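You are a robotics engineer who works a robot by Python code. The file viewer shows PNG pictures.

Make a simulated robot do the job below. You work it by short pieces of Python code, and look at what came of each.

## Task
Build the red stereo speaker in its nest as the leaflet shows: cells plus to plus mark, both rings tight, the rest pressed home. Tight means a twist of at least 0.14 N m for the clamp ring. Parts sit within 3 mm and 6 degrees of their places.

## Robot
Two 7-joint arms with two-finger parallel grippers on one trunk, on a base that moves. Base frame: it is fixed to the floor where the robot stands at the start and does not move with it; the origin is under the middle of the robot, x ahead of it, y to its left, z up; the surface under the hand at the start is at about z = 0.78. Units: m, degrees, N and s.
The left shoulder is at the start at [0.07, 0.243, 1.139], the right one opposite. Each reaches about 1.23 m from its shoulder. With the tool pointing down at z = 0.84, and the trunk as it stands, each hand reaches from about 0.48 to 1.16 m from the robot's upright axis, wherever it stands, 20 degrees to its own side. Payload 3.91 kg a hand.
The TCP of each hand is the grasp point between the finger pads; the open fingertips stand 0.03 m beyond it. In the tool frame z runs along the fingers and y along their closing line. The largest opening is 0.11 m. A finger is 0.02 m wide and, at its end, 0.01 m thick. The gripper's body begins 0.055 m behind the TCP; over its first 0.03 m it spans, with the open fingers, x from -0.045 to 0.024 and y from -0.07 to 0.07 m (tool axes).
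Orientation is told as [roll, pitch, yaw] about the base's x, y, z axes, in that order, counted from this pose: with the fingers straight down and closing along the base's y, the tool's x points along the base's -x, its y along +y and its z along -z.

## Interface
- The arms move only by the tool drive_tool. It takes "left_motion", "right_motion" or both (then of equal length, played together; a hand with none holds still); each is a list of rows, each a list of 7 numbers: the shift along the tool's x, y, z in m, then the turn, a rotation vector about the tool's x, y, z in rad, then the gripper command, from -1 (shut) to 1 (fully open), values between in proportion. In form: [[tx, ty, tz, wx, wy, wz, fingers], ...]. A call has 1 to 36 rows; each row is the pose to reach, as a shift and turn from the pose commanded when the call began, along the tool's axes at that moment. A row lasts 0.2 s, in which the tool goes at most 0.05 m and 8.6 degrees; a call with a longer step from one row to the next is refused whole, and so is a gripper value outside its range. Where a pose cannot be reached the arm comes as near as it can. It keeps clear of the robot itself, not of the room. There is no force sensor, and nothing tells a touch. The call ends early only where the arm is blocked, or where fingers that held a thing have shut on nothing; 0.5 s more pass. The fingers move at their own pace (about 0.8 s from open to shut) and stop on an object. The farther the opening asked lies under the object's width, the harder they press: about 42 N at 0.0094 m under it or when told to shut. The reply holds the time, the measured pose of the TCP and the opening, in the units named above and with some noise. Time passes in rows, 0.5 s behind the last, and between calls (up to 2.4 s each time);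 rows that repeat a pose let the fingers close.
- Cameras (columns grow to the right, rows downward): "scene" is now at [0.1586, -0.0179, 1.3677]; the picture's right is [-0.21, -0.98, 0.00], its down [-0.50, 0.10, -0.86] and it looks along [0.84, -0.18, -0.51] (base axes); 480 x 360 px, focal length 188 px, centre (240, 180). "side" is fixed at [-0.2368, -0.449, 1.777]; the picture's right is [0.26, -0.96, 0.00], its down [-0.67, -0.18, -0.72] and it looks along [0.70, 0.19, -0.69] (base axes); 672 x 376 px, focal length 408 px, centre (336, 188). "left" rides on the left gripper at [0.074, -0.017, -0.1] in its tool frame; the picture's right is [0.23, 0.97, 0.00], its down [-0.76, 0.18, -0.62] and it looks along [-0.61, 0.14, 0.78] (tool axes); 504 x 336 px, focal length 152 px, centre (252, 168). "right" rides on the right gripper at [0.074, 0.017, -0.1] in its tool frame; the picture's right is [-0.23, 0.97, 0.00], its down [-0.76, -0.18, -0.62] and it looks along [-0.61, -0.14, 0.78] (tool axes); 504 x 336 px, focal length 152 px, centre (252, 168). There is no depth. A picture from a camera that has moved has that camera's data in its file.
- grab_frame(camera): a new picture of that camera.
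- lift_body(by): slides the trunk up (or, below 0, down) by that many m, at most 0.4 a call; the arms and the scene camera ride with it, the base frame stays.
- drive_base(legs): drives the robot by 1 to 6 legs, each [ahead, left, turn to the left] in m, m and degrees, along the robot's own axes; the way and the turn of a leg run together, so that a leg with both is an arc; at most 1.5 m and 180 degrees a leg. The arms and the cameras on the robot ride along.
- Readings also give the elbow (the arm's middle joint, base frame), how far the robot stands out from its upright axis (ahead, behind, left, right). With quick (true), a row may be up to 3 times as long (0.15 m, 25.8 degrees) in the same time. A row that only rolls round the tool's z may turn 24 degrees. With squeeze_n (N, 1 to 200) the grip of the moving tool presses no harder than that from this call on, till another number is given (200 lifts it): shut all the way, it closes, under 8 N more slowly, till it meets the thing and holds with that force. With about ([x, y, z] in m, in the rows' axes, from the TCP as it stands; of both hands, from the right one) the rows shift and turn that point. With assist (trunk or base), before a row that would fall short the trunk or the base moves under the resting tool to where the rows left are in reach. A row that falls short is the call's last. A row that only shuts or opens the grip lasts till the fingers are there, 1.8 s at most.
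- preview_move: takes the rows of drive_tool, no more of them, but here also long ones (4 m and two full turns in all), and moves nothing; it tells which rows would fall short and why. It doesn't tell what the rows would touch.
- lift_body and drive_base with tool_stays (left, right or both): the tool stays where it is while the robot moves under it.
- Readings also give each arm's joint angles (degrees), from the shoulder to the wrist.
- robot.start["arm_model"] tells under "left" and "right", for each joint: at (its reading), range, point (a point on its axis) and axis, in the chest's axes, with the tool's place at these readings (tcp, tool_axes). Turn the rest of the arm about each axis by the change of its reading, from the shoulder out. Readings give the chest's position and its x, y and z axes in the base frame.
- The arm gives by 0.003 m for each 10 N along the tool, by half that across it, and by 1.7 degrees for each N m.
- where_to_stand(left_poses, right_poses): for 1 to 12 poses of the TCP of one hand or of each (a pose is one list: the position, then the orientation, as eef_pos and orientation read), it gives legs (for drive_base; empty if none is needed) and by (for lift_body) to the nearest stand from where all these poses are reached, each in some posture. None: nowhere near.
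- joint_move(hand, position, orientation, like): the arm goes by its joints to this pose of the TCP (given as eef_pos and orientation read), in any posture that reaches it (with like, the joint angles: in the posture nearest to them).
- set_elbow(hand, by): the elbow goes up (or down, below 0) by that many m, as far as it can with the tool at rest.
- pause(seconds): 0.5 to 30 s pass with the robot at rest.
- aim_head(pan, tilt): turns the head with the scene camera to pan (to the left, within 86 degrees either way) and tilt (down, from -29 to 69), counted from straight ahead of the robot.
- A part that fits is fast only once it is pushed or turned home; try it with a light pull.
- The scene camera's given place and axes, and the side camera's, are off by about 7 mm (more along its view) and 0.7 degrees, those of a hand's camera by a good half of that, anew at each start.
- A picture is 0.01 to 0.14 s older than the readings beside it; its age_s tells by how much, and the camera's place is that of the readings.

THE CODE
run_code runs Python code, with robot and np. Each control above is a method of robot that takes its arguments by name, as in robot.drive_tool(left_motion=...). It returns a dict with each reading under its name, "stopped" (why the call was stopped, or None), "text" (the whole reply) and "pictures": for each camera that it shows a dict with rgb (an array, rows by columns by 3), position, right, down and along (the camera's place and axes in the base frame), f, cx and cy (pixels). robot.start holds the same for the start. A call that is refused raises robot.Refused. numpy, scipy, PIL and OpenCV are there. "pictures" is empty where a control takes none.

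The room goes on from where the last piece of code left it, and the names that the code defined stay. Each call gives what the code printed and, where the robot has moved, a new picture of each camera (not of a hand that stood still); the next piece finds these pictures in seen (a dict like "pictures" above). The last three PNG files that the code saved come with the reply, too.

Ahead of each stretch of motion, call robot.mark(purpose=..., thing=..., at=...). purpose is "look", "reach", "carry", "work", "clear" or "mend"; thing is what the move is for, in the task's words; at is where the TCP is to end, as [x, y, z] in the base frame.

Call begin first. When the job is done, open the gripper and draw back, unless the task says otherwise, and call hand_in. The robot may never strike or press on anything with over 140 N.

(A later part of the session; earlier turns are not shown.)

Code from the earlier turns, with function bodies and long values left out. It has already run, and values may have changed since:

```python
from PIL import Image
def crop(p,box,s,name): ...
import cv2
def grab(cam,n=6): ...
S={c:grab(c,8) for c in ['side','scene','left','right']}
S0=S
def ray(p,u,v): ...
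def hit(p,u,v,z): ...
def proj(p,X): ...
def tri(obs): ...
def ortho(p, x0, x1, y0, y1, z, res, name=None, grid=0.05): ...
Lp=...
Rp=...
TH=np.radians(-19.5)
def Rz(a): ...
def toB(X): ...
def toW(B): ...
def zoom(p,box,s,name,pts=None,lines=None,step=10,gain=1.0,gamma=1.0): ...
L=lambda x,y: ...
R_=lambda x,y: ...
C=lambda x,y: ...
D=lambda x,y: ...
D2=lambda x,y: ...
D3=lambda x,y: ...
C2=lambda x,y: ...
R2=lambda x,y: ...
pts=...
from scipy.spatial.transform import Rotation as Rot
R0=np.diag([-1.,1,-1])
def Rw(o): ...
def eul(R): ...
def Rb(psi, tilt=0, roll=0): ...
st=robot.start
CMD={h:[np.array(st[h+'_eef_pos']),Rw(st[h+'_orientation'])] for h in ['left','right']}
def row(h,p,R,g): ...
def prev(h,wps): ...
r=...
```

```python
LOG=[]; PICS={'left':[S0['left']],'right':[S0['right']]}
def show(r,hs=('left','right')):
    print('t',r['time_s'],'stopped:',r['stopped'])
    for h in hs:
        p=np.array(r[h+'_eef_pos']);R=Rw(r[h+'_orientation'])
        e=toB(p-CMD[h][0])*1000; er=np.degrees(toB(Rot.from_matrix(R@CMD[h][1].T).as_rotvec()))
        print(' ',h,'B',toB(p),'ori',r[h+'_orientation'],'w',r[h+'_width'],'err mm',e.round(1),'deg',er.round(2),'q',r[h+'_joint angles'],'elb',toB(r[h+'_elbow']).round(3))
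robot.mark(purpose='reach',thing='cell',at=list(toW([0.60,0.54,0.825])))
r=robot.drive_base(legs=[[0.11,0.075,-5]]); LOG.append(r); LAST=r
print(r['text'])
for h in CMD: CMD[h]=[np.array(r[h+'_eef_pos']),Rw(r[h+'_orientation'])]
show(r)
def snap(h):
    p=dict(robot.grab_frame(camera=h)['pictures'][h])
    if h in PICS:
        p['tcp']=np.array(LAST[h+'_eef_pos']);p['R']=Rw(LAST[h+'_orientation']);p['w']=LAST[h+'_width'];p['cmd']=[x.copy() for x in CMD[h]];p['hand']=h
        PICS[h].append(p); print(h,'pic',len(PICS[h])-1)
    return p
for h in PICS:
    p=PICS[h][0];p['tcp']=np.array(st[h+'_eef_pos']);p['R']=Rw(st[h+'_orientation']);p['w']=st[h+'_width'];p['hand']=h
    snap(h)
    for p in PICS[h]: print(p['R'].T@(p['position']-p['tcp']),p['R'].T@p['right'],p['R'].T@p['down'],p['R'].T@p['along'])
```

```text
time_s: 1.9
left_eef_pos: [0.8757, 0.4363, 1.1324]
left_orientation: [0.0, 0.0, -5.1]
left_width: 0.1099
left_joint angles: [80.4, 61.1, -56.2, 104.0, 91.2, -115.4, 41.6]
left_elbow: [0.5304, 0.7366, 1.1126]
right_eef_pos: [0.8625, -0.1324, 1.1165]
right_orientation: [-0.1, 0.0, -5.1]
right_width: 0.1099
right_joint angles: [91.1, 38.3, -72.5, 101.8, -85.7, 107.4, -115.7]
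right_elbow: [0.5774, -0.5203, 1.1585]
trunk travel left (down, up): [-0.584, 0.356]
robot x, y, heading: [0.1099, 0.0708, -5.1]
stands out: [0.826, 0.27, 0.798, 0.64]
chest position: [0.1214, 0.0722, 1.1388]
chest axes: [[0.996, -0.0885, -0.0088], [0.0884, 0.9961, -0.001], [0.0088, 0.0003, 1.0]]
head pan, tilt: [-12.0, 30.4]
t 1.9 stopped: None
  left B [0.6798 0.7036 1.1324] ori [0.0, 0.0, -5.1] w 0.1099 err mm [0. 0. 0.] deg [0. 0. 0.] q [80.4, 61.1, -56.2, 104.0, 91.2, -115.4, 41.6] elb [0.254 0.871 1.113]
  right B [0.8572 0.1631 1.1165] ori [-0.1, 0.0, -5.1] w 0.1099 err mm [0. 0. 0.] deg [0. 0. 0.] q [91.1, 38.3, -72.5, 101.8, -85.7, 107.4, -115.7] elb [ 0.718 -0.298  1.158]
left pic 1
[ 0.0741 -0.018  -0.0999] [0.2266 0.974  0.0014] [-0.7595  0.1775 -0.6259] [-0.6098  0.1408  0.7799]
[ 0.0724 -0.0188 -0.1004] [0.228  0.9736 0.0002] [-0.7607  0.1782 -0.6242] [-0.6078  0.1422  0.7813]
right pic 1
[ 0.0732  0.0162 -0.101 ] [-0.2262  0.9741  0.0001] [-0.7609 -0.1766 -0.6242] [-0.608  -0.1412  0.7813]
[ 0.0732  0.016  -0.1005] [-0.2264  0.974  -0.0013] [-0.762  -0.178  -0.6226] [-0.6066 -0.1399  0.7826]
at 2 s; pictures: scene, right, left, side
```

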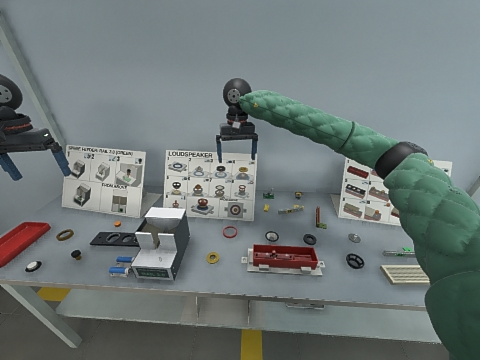

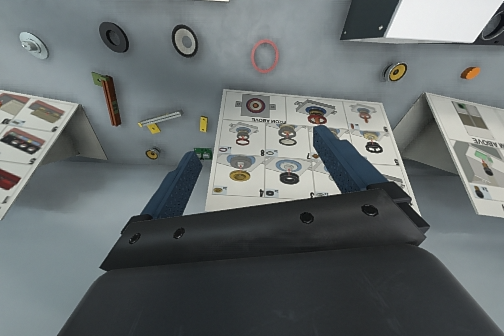

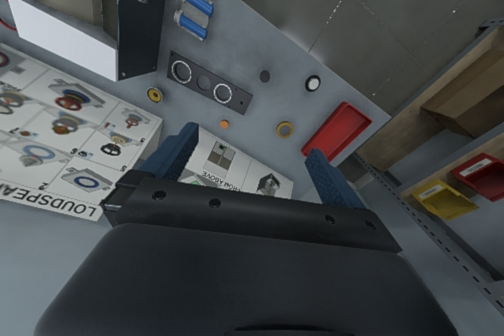

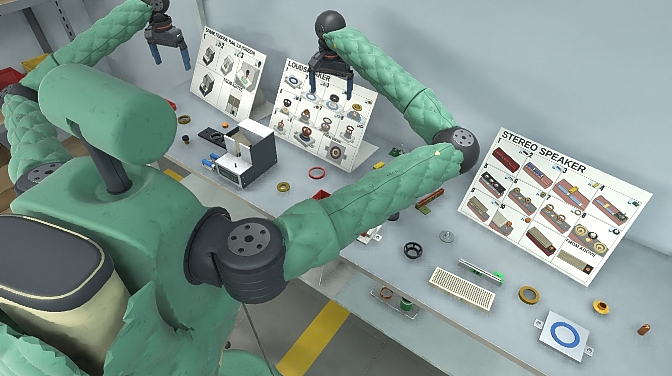

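```python
GR={'left':0.11,'right':0.11}
ST={h:np.array(list(toB(CMD[h][0]))+[eul(CMD[h][1])[2]+19.5,0,0,0.11]) for h in CMD}  # u,v,z,psi,tilt,roll,opening
MOUNT={}
for h,sg in (('left',-1),('right',1)):
    M=np.mean([p['R'].T@np.stack([p['right'],p['down'],p['along']],1) for p in PICS[h]],0)
    U,_,Vt=np.linalg.svd(M); MOUNT[h]=[np.array([0.074,0.017*sg,-0.1]),U@Vt]
def camR(p):
    U,_,Vt=np.linalg.svd(np.stack([p['right'],p['down'],p['along']],1)); return U@Vt
def toolpose(p):
    t,M=MOUNT[p['hand']]; R=camR(p)@M.T; return p['position']-R@t,R
for h in CMD: CMD[h]=list(toolpose(PICS[h][-1]))
def full(h,wps):
    out=[ST[h].copy()]
    keys=['u','v','z','psi','tilt','roll','w']
    for w in wps:
        s=out[-1].copy()
        for k,x in w.items():
            if k in keys: s[keys.index(k)]=x
            else: s[keys.index(k[1:])]+=x
        out.append(s)
    return np.array(out)
def path(h,wps,vmax=0.045,wmax=8.0,blend=0.05,n=None,ease=True):
    W=full(h,wps)
    cost=lambda d: np.maximum(np.maximum(np.linalg.norm(d[...,:3],axis=-1)/vmax,np.linalg.norm(d[...,3:6],axis=-1)/wmax),np.abs(d[...,6])/0.03)
    pts=[W[0]]
    for i in range(1,len(W)-1):
        a,b,c=W[i-1],W[i],W[i+1]
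        fa=min(0.5,blend/max(1e-6,np.linalg.norm((b-a)[:3])));fc=min(0.5,blend/max(1e-6,np.linalg.norm((c-b)[:3])))
        A=b+(a-b)*fa;Cc=b+(c-b)*fc
        for t in np.linspace(0,1,12): pts.append((1-t)**2*A+2*t*(1-t)*b+t*t*Cc)
    pts.append(W[-1]); pts=np.array(pts)
    s=np.r_[0,np.cumsum(cost(np.diff(pts,axis=0))+1e-9)]
    m=max(1,int(np.ceil(s[-1]-1e-6)))+(2 if ease else 0)
    if n: m=max(m,n)
    v=np.ones(m)
    if ease:
        for i,f in enumerate([0.35,0.7]): v[i]=min(v[i],f); v[-1-i]=min(v[-1-i],f)
    si=np.cumsum(v)/v.sum()*s[-1]
    return np.stack([np.interp(si,s,pts[:,k]) for k in range(7)],1)
def torows(h,T):
    return [[float(x) for x in row(h,toW(s[:3]),Rb(*s[3:6]),float(np.clip(s[6]/0.055-1,-1,1)))] for s in T]
def play(trajs,quiet=False,pic=True,**kw):
    global LAST
    n=len(next(iter(trajs.values())))
    for a in range(0,n,36):
        part={h:T[a:a+36] for h,T in trajs.items()}
        r=robot.drive_tool(**{h+'_motion':torows(h,T) for h,T in part.items()},**kw)
        LAST=r; LOG.append({k:v for k,v in r.items() if k!='pictures'})
        for h,T in part.items():
            ST[h]=np.array(T[-1]); CMD[h]=[toW(T[-1][:3]),Rb(*T[-1][3:6])]
        if r['stopped']:
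            print('STOPPED',r['text']); break
    extra=[k for k in r if k not in st]
    if extra: print({k:r[k] for k in extra})
    if not quiet: show(r,list(trajs))
    if pic:
        for h in trajs:
            p=snap(h); err(p)
    return r
def err(p):
    x,R=toolpose(p); e=toB(x-p['cmd'][0])*1000; er=np.degrees(toB(Rot.from_matrix(R@p['cmd'][1].T).as_rotvec()))
    print('   cam-based TCP',toB(x),'err mm',e.round(2),'deg',er.round(2),'w',p['w']); return e,er
def go(h,wps,vmax=0.045,wmax=8.0,blend=0.05,ease=True,**kw):
    return play({h:path(h,wps,vmax,wmax,blend,ease=ease)},**kw)
def both(wl,wr,**kw):
    n=max(len(path('left',wl,**kw)),len(path('right',wr,**kw)))
    return {'left':path('left',wl,n=n,**kw),'right':path('right',wr,n=n,**kw)}
def preview(trajs):
    k=int(np.ceil(len(next(iter(trajs.values())))/36))
    print('rows',len(next(iter(trajs.values()))),robot.preview_move(**{h+'_motion':torows(h,T[::-1][::k][::-1]) for h,T in trajs.items()})['text'])
T=both([dict(u=0.602,v=0.565,z=0.92,psi=-90,w=0.034)],[dict(u=0.88,v=0.0,z=1.07,psi=0),dict(u=0.93,v=-0.03,z=0.93,psi=-13,w=0.036)])
preview(T)
```

```text
rows 16 every row is in reach
at 2 s; pictures: scene, side
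```

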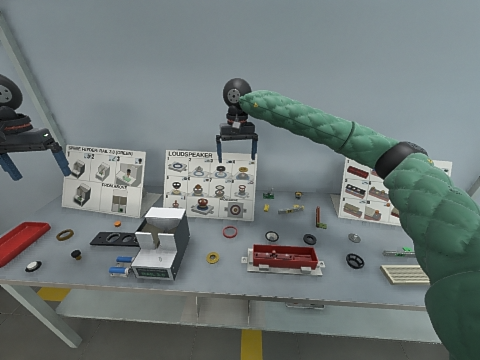

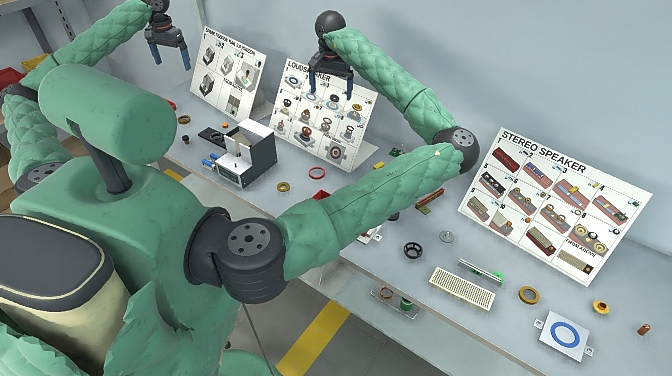

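```python
robot.mark(purpose='reach',thing='cell',at=list(toW([0.60,0.54,0.825])))
r=play(T)
zoom(PICS['left'][-1],(80,0,420,220),5,'a.png')
zoom(PICS['right'][-1],(80,0,420,220),5,'b.png');
```

```text
{"left joints allow a turn about the tool's z of": [120.0, -220.0], "right joints allow a turn about the tool's z of": [280.0, -60.0]}
t 6.6 stopped: None
  left B [0.6016 0.5656 0.9185] ori [-0.2, 0.0, -109.6] w 0.033 err mm [-0.4  0.6 -1.5] deg [ 0.   0.2 -0.1] q [72.6, 65.6, -72.7, 125.3, 84.6, -95.1, -46.2] elb [0.209 0.882 1.075]
  right B [ 0.9296 -0.0294  0.9295] ori [-0.1, 0.0, -32.3] w 0.0361 err mm [-0.4  0.6 -0.5] deg [-0.1   0.02  0.2 ] q [83.3, 55.8, -82.4, 101.5, -93.7, 92.5, -107.3] elb [ 0.636 -0.447  1.105]
left pic 2
   cam-based TCP [0.6013 0.5654 0.9188] err mm [-0.74  0.42 -1.24] deg [ 0.3   0.19 -0.06] w 0.033
right pic 2
   cam-based TCP [ 0.9307 -0.0295  0.9296] err mm [ 0.65  0.52 -0.4 ] deg [-0.11  0.05  0.  ] w 0.0361
at 7 s; pictures: scene, right, left, side, a.png, b.png
```

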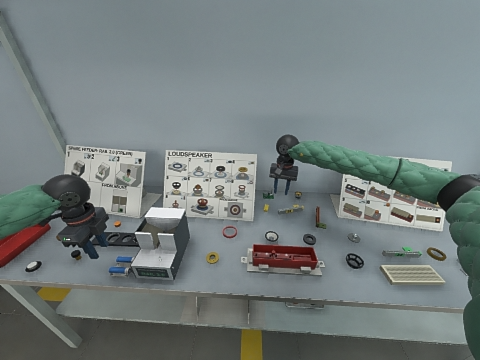

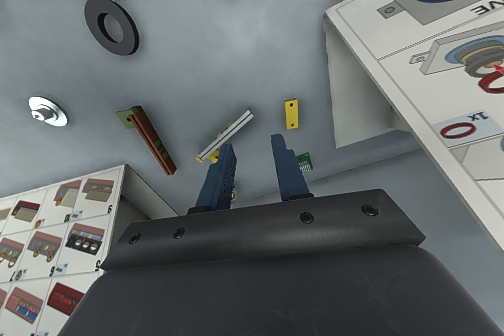

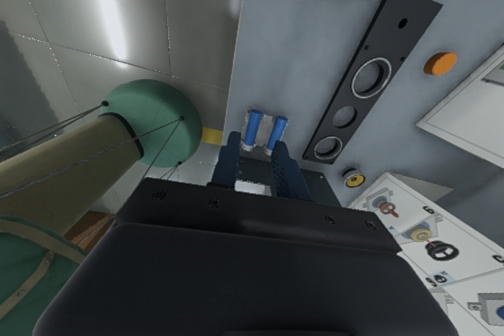

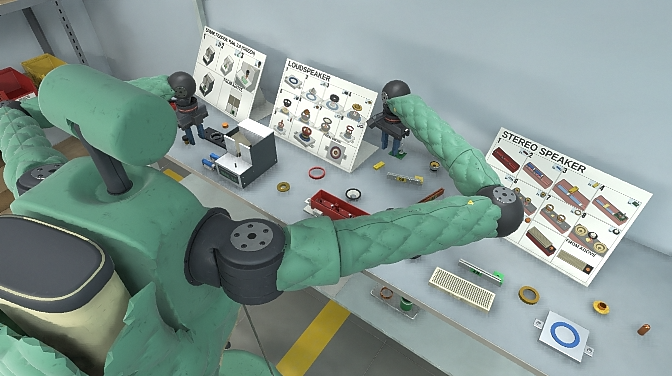

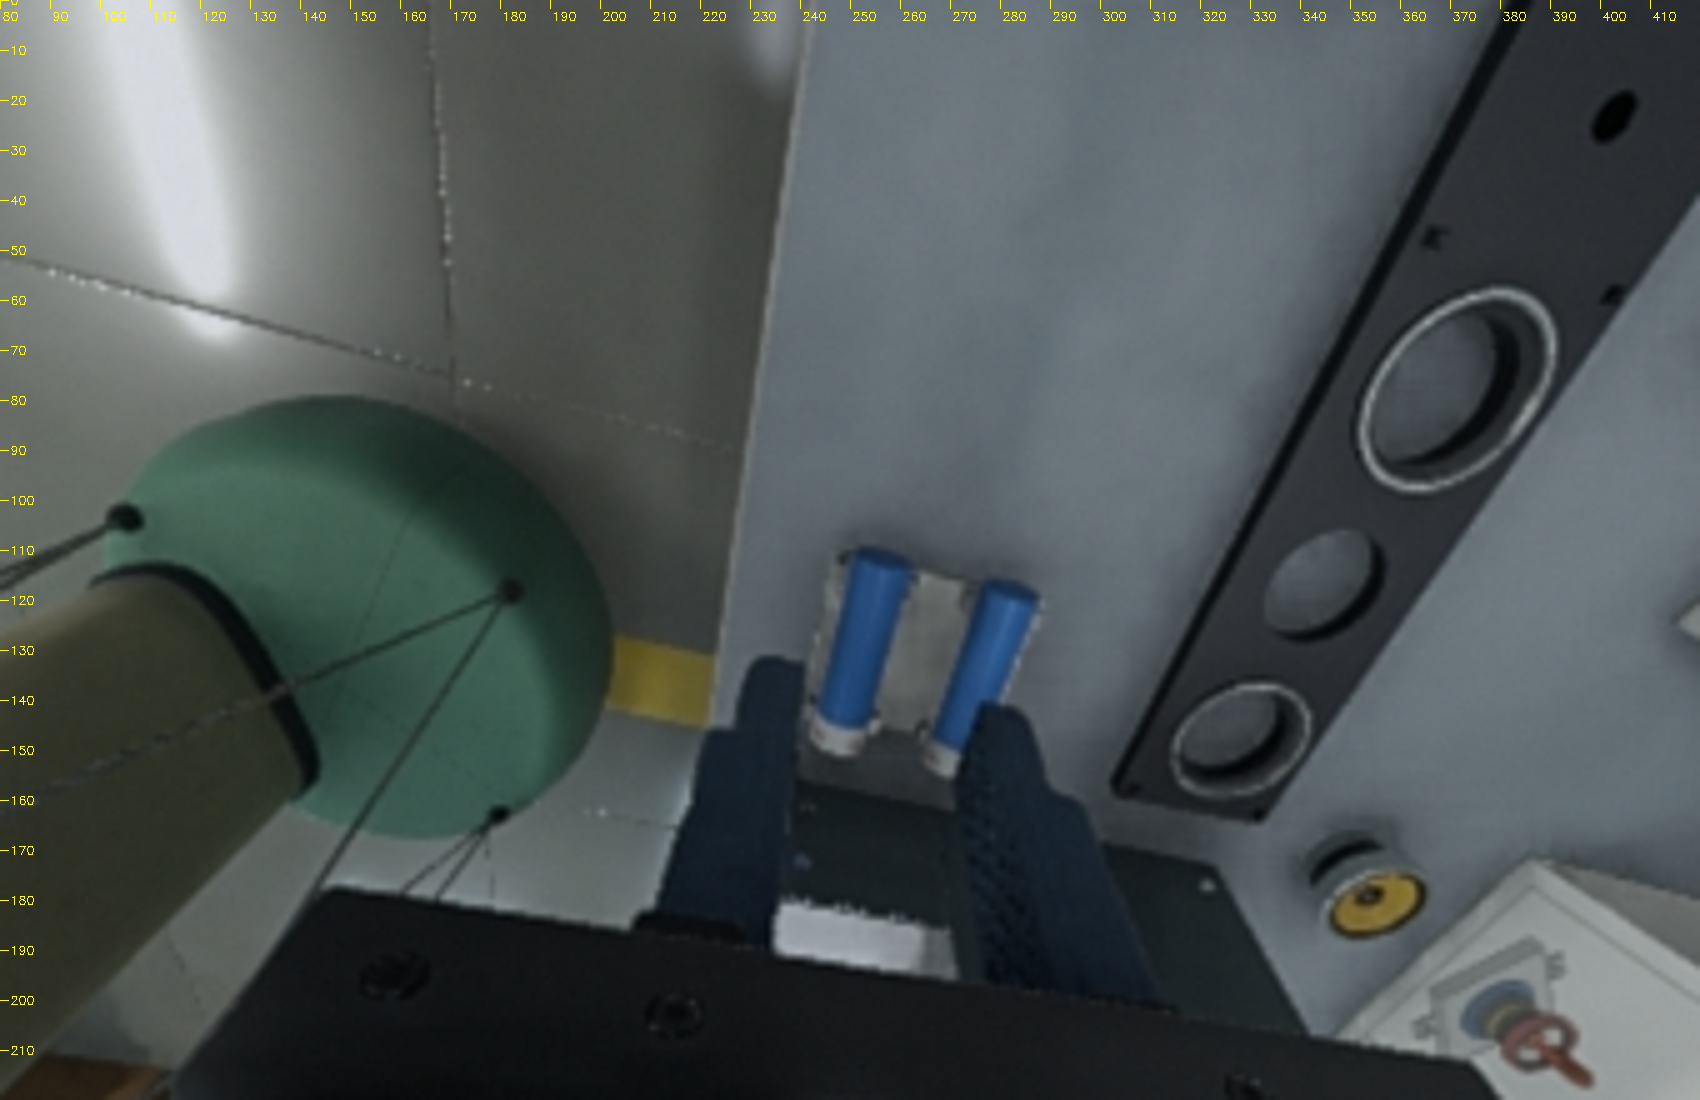

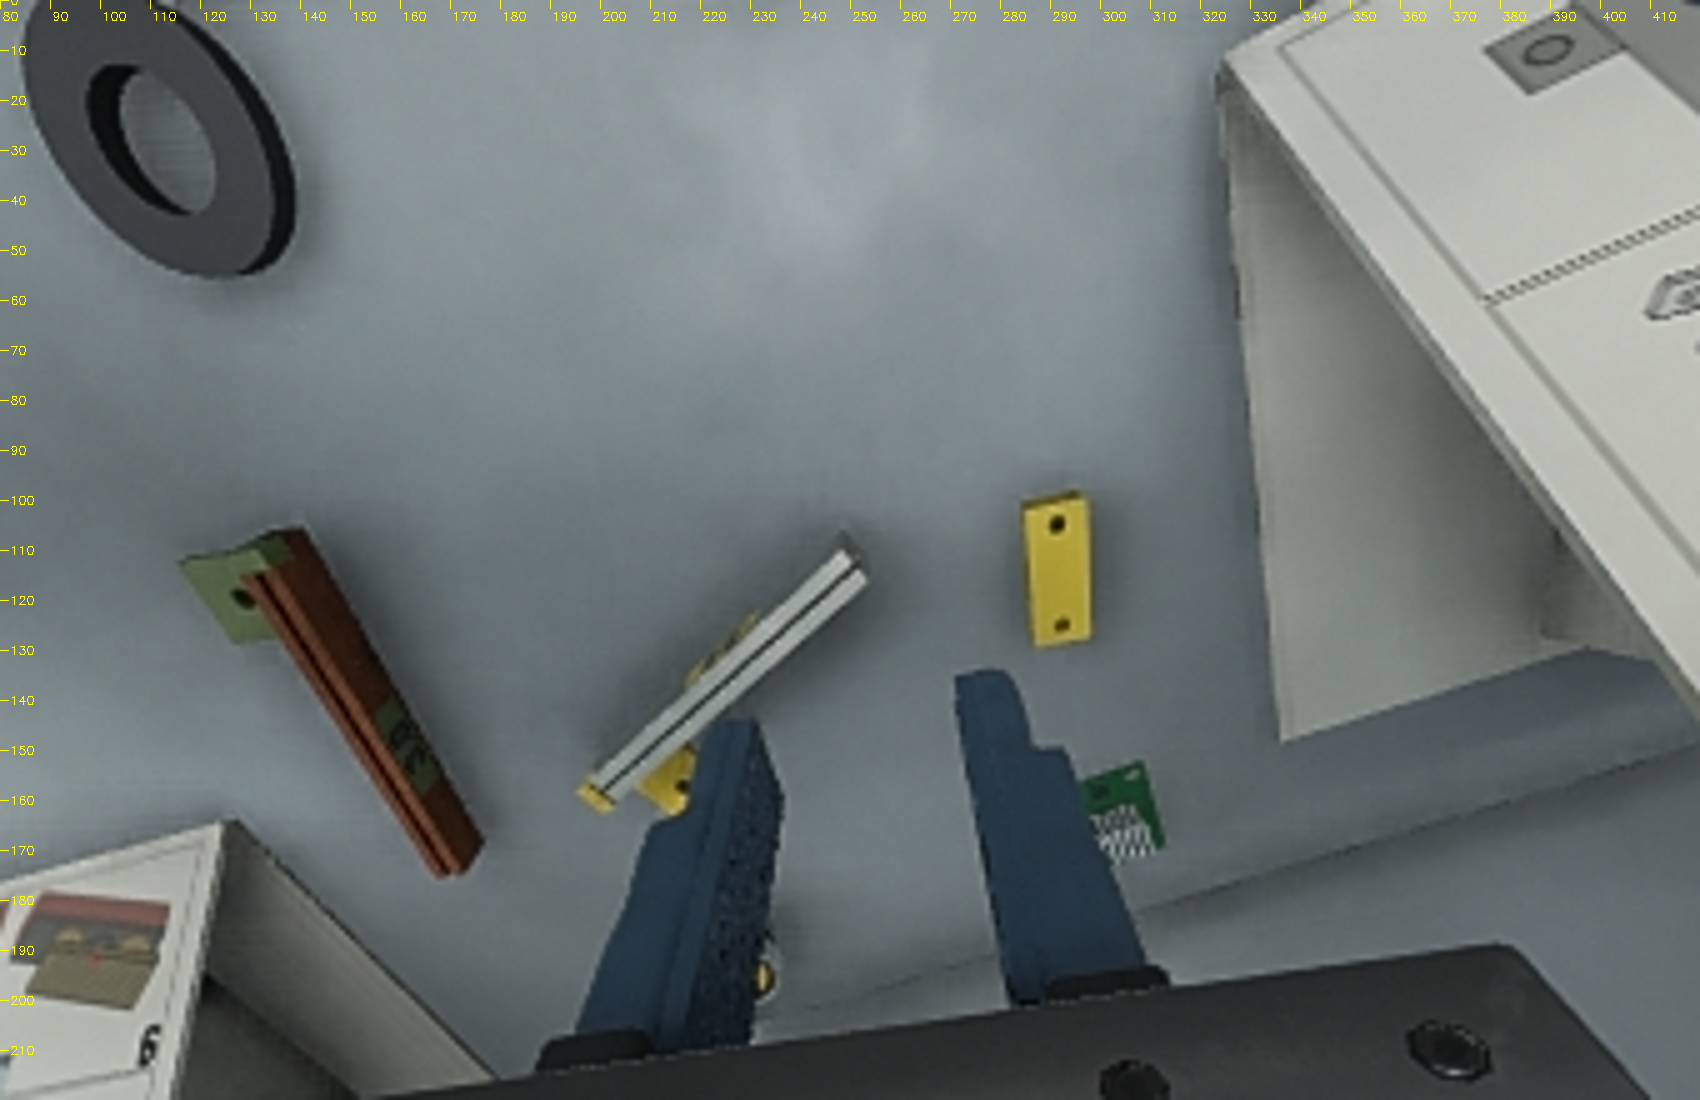

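```python
CAL={h:np.zeros(6) for h in CMD}   # camera offset in tool frame (m), rotation (rotvec in tool frame)
def toolcam(h,cal=None):
    c=CAL[h] if cal is None else cal
    t,M=MOUNT[h]; M=Rot.from_rotvec(c[3:]).as_matrix()@M
    return dict(position=t+c[:3],right=M[:,0],down=M[:,1],along=M[:,2],f=152.1,cx=252.,cy=168.)
def finger_lines(h,w):
    c=toolcam(h);out=[]
    for s in (-1,1):
        y=s*w/2
        out.append(proj(c,[[0.01,y,-0.04],[0.01,y,0.03],[-0.01,y,0.03],[-0.01,y,-0.04]]))
        out.append(proj(c,[[0.01,y,0.03],[0.01,y+s*0.01,0.03],[0.01,y+s*0.01,0.0]]))
    return out
def tile(ims,cols,name):
    H=max(i.shape[0] for i in ims);W=max(i.shape[1] for i in ims)
    rows=(len(ims)+cols-1)//cols; o=np.zeros((rows*(H+4),cols*(W+4),3),np.uint8)
    for k,i in enumerate(ims): o[(k//cols)*(H+4):(k//cols)*(H+4)+i.shape[0],(k%cols)*(W+4):(k%cols)*(W+4)+i.shape[1]]=i
    Image.fromarray(o).save(name)
FB={}
for h,nm in (('left','a.png'),('right','b.png')):
    ims=[]
    for i in (0,2):
        p=PICS[h][i]
        for s in (-1,1):
            c=proj(toolcam(h),[0.01,s*p['w']/2,0.03]).astype(int)
            box=(c[0]-25,c[1]-12,c[0]+25,c[1]+28); FB[h,i,s]=box; print(h,i,s,box,proj(toolcam(h),[0.01,s*p['w']/2,0.03]))
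            ims.append(zoom(p,box,15,None,lines=finger_lines(h,p['w']),gamma=0.7,step=5))
    tile(ims,2,nm)
```

```text
left 0 -1 (np.int64(169), np.int64(111), np.int64(219), np.int64(151)) [194.1152 123.678 ]
left 0 1 (np.int64(283), np.int64(135), np.int64(333), np.int64(175)) [308.1644 147.9964]
left 2 -1 (np.int64(211), np.int64(120), np.int64(261), np.int64(160)) [236.8876 132.7982]
left 2 1 (np.int64(246), np.int64(128), np.int64(296), np.int64(168)) [271.0412 140.0807]
right 0 -1 (np.int64(170), np.int64(136), np.int64(220), np.int64(176)) [195.7769 148.2695]
right 0 1 (np.int64(284), np.int64(112), np.int64(334), np.int64(152)) [309.7962 124.087 ]
right 2 -1 (np.int64(206), np.int64(128), np.int64(256), np.int64(168)) [231.3585 140.7229]
right 2 1 (np.int64(243), np.int64(120), np.int64(293), np.int64(160)) [268.714  132.8002]
at 7 s; pictures: a.png, b.png
```

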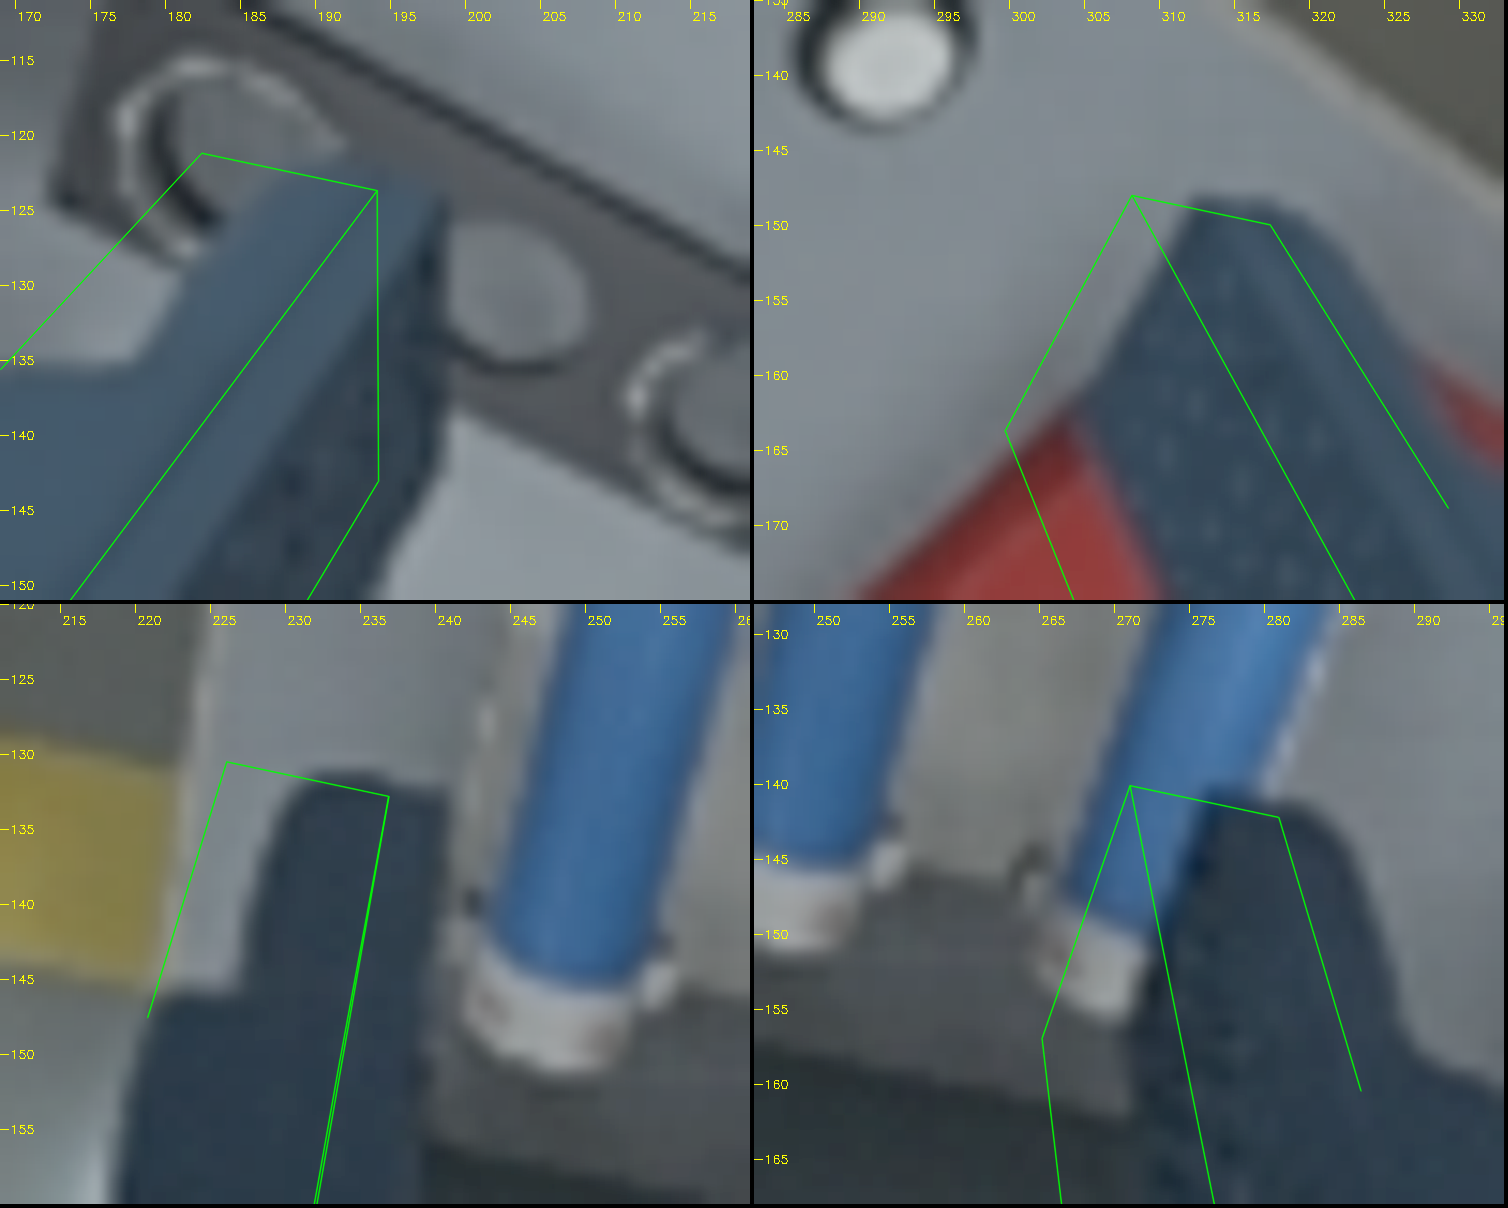

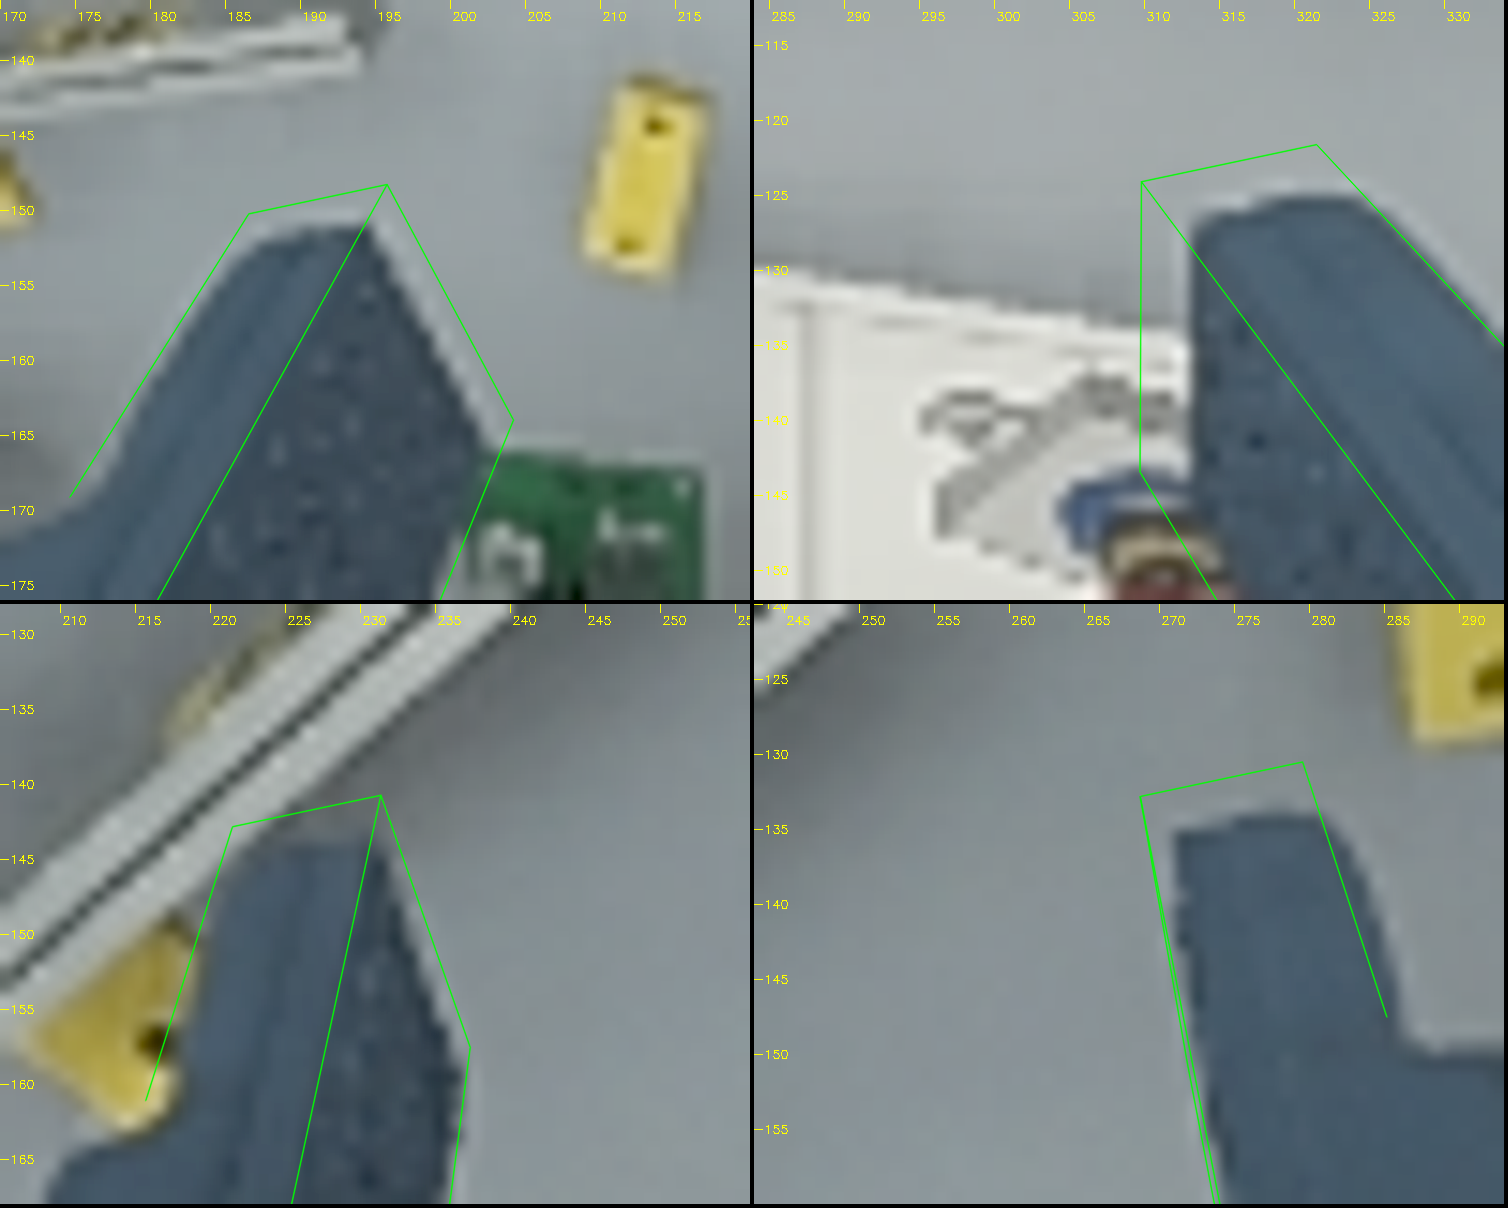

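```python
zoom(PICS['left'][1],(100,0,340,160),7,'a.png',gamma=0.8)
zoom(PICS['left'][2],(290,0,504,200),7,'b.png',gamma=0.8)
tile([zoom(PICS[h][2],(90,170,440,280),5,None,gamma=0.55) for h in ('left','right')],1,'c.png')
```

```text
at 7 s; pictures: a.png, b.png, c.png
```

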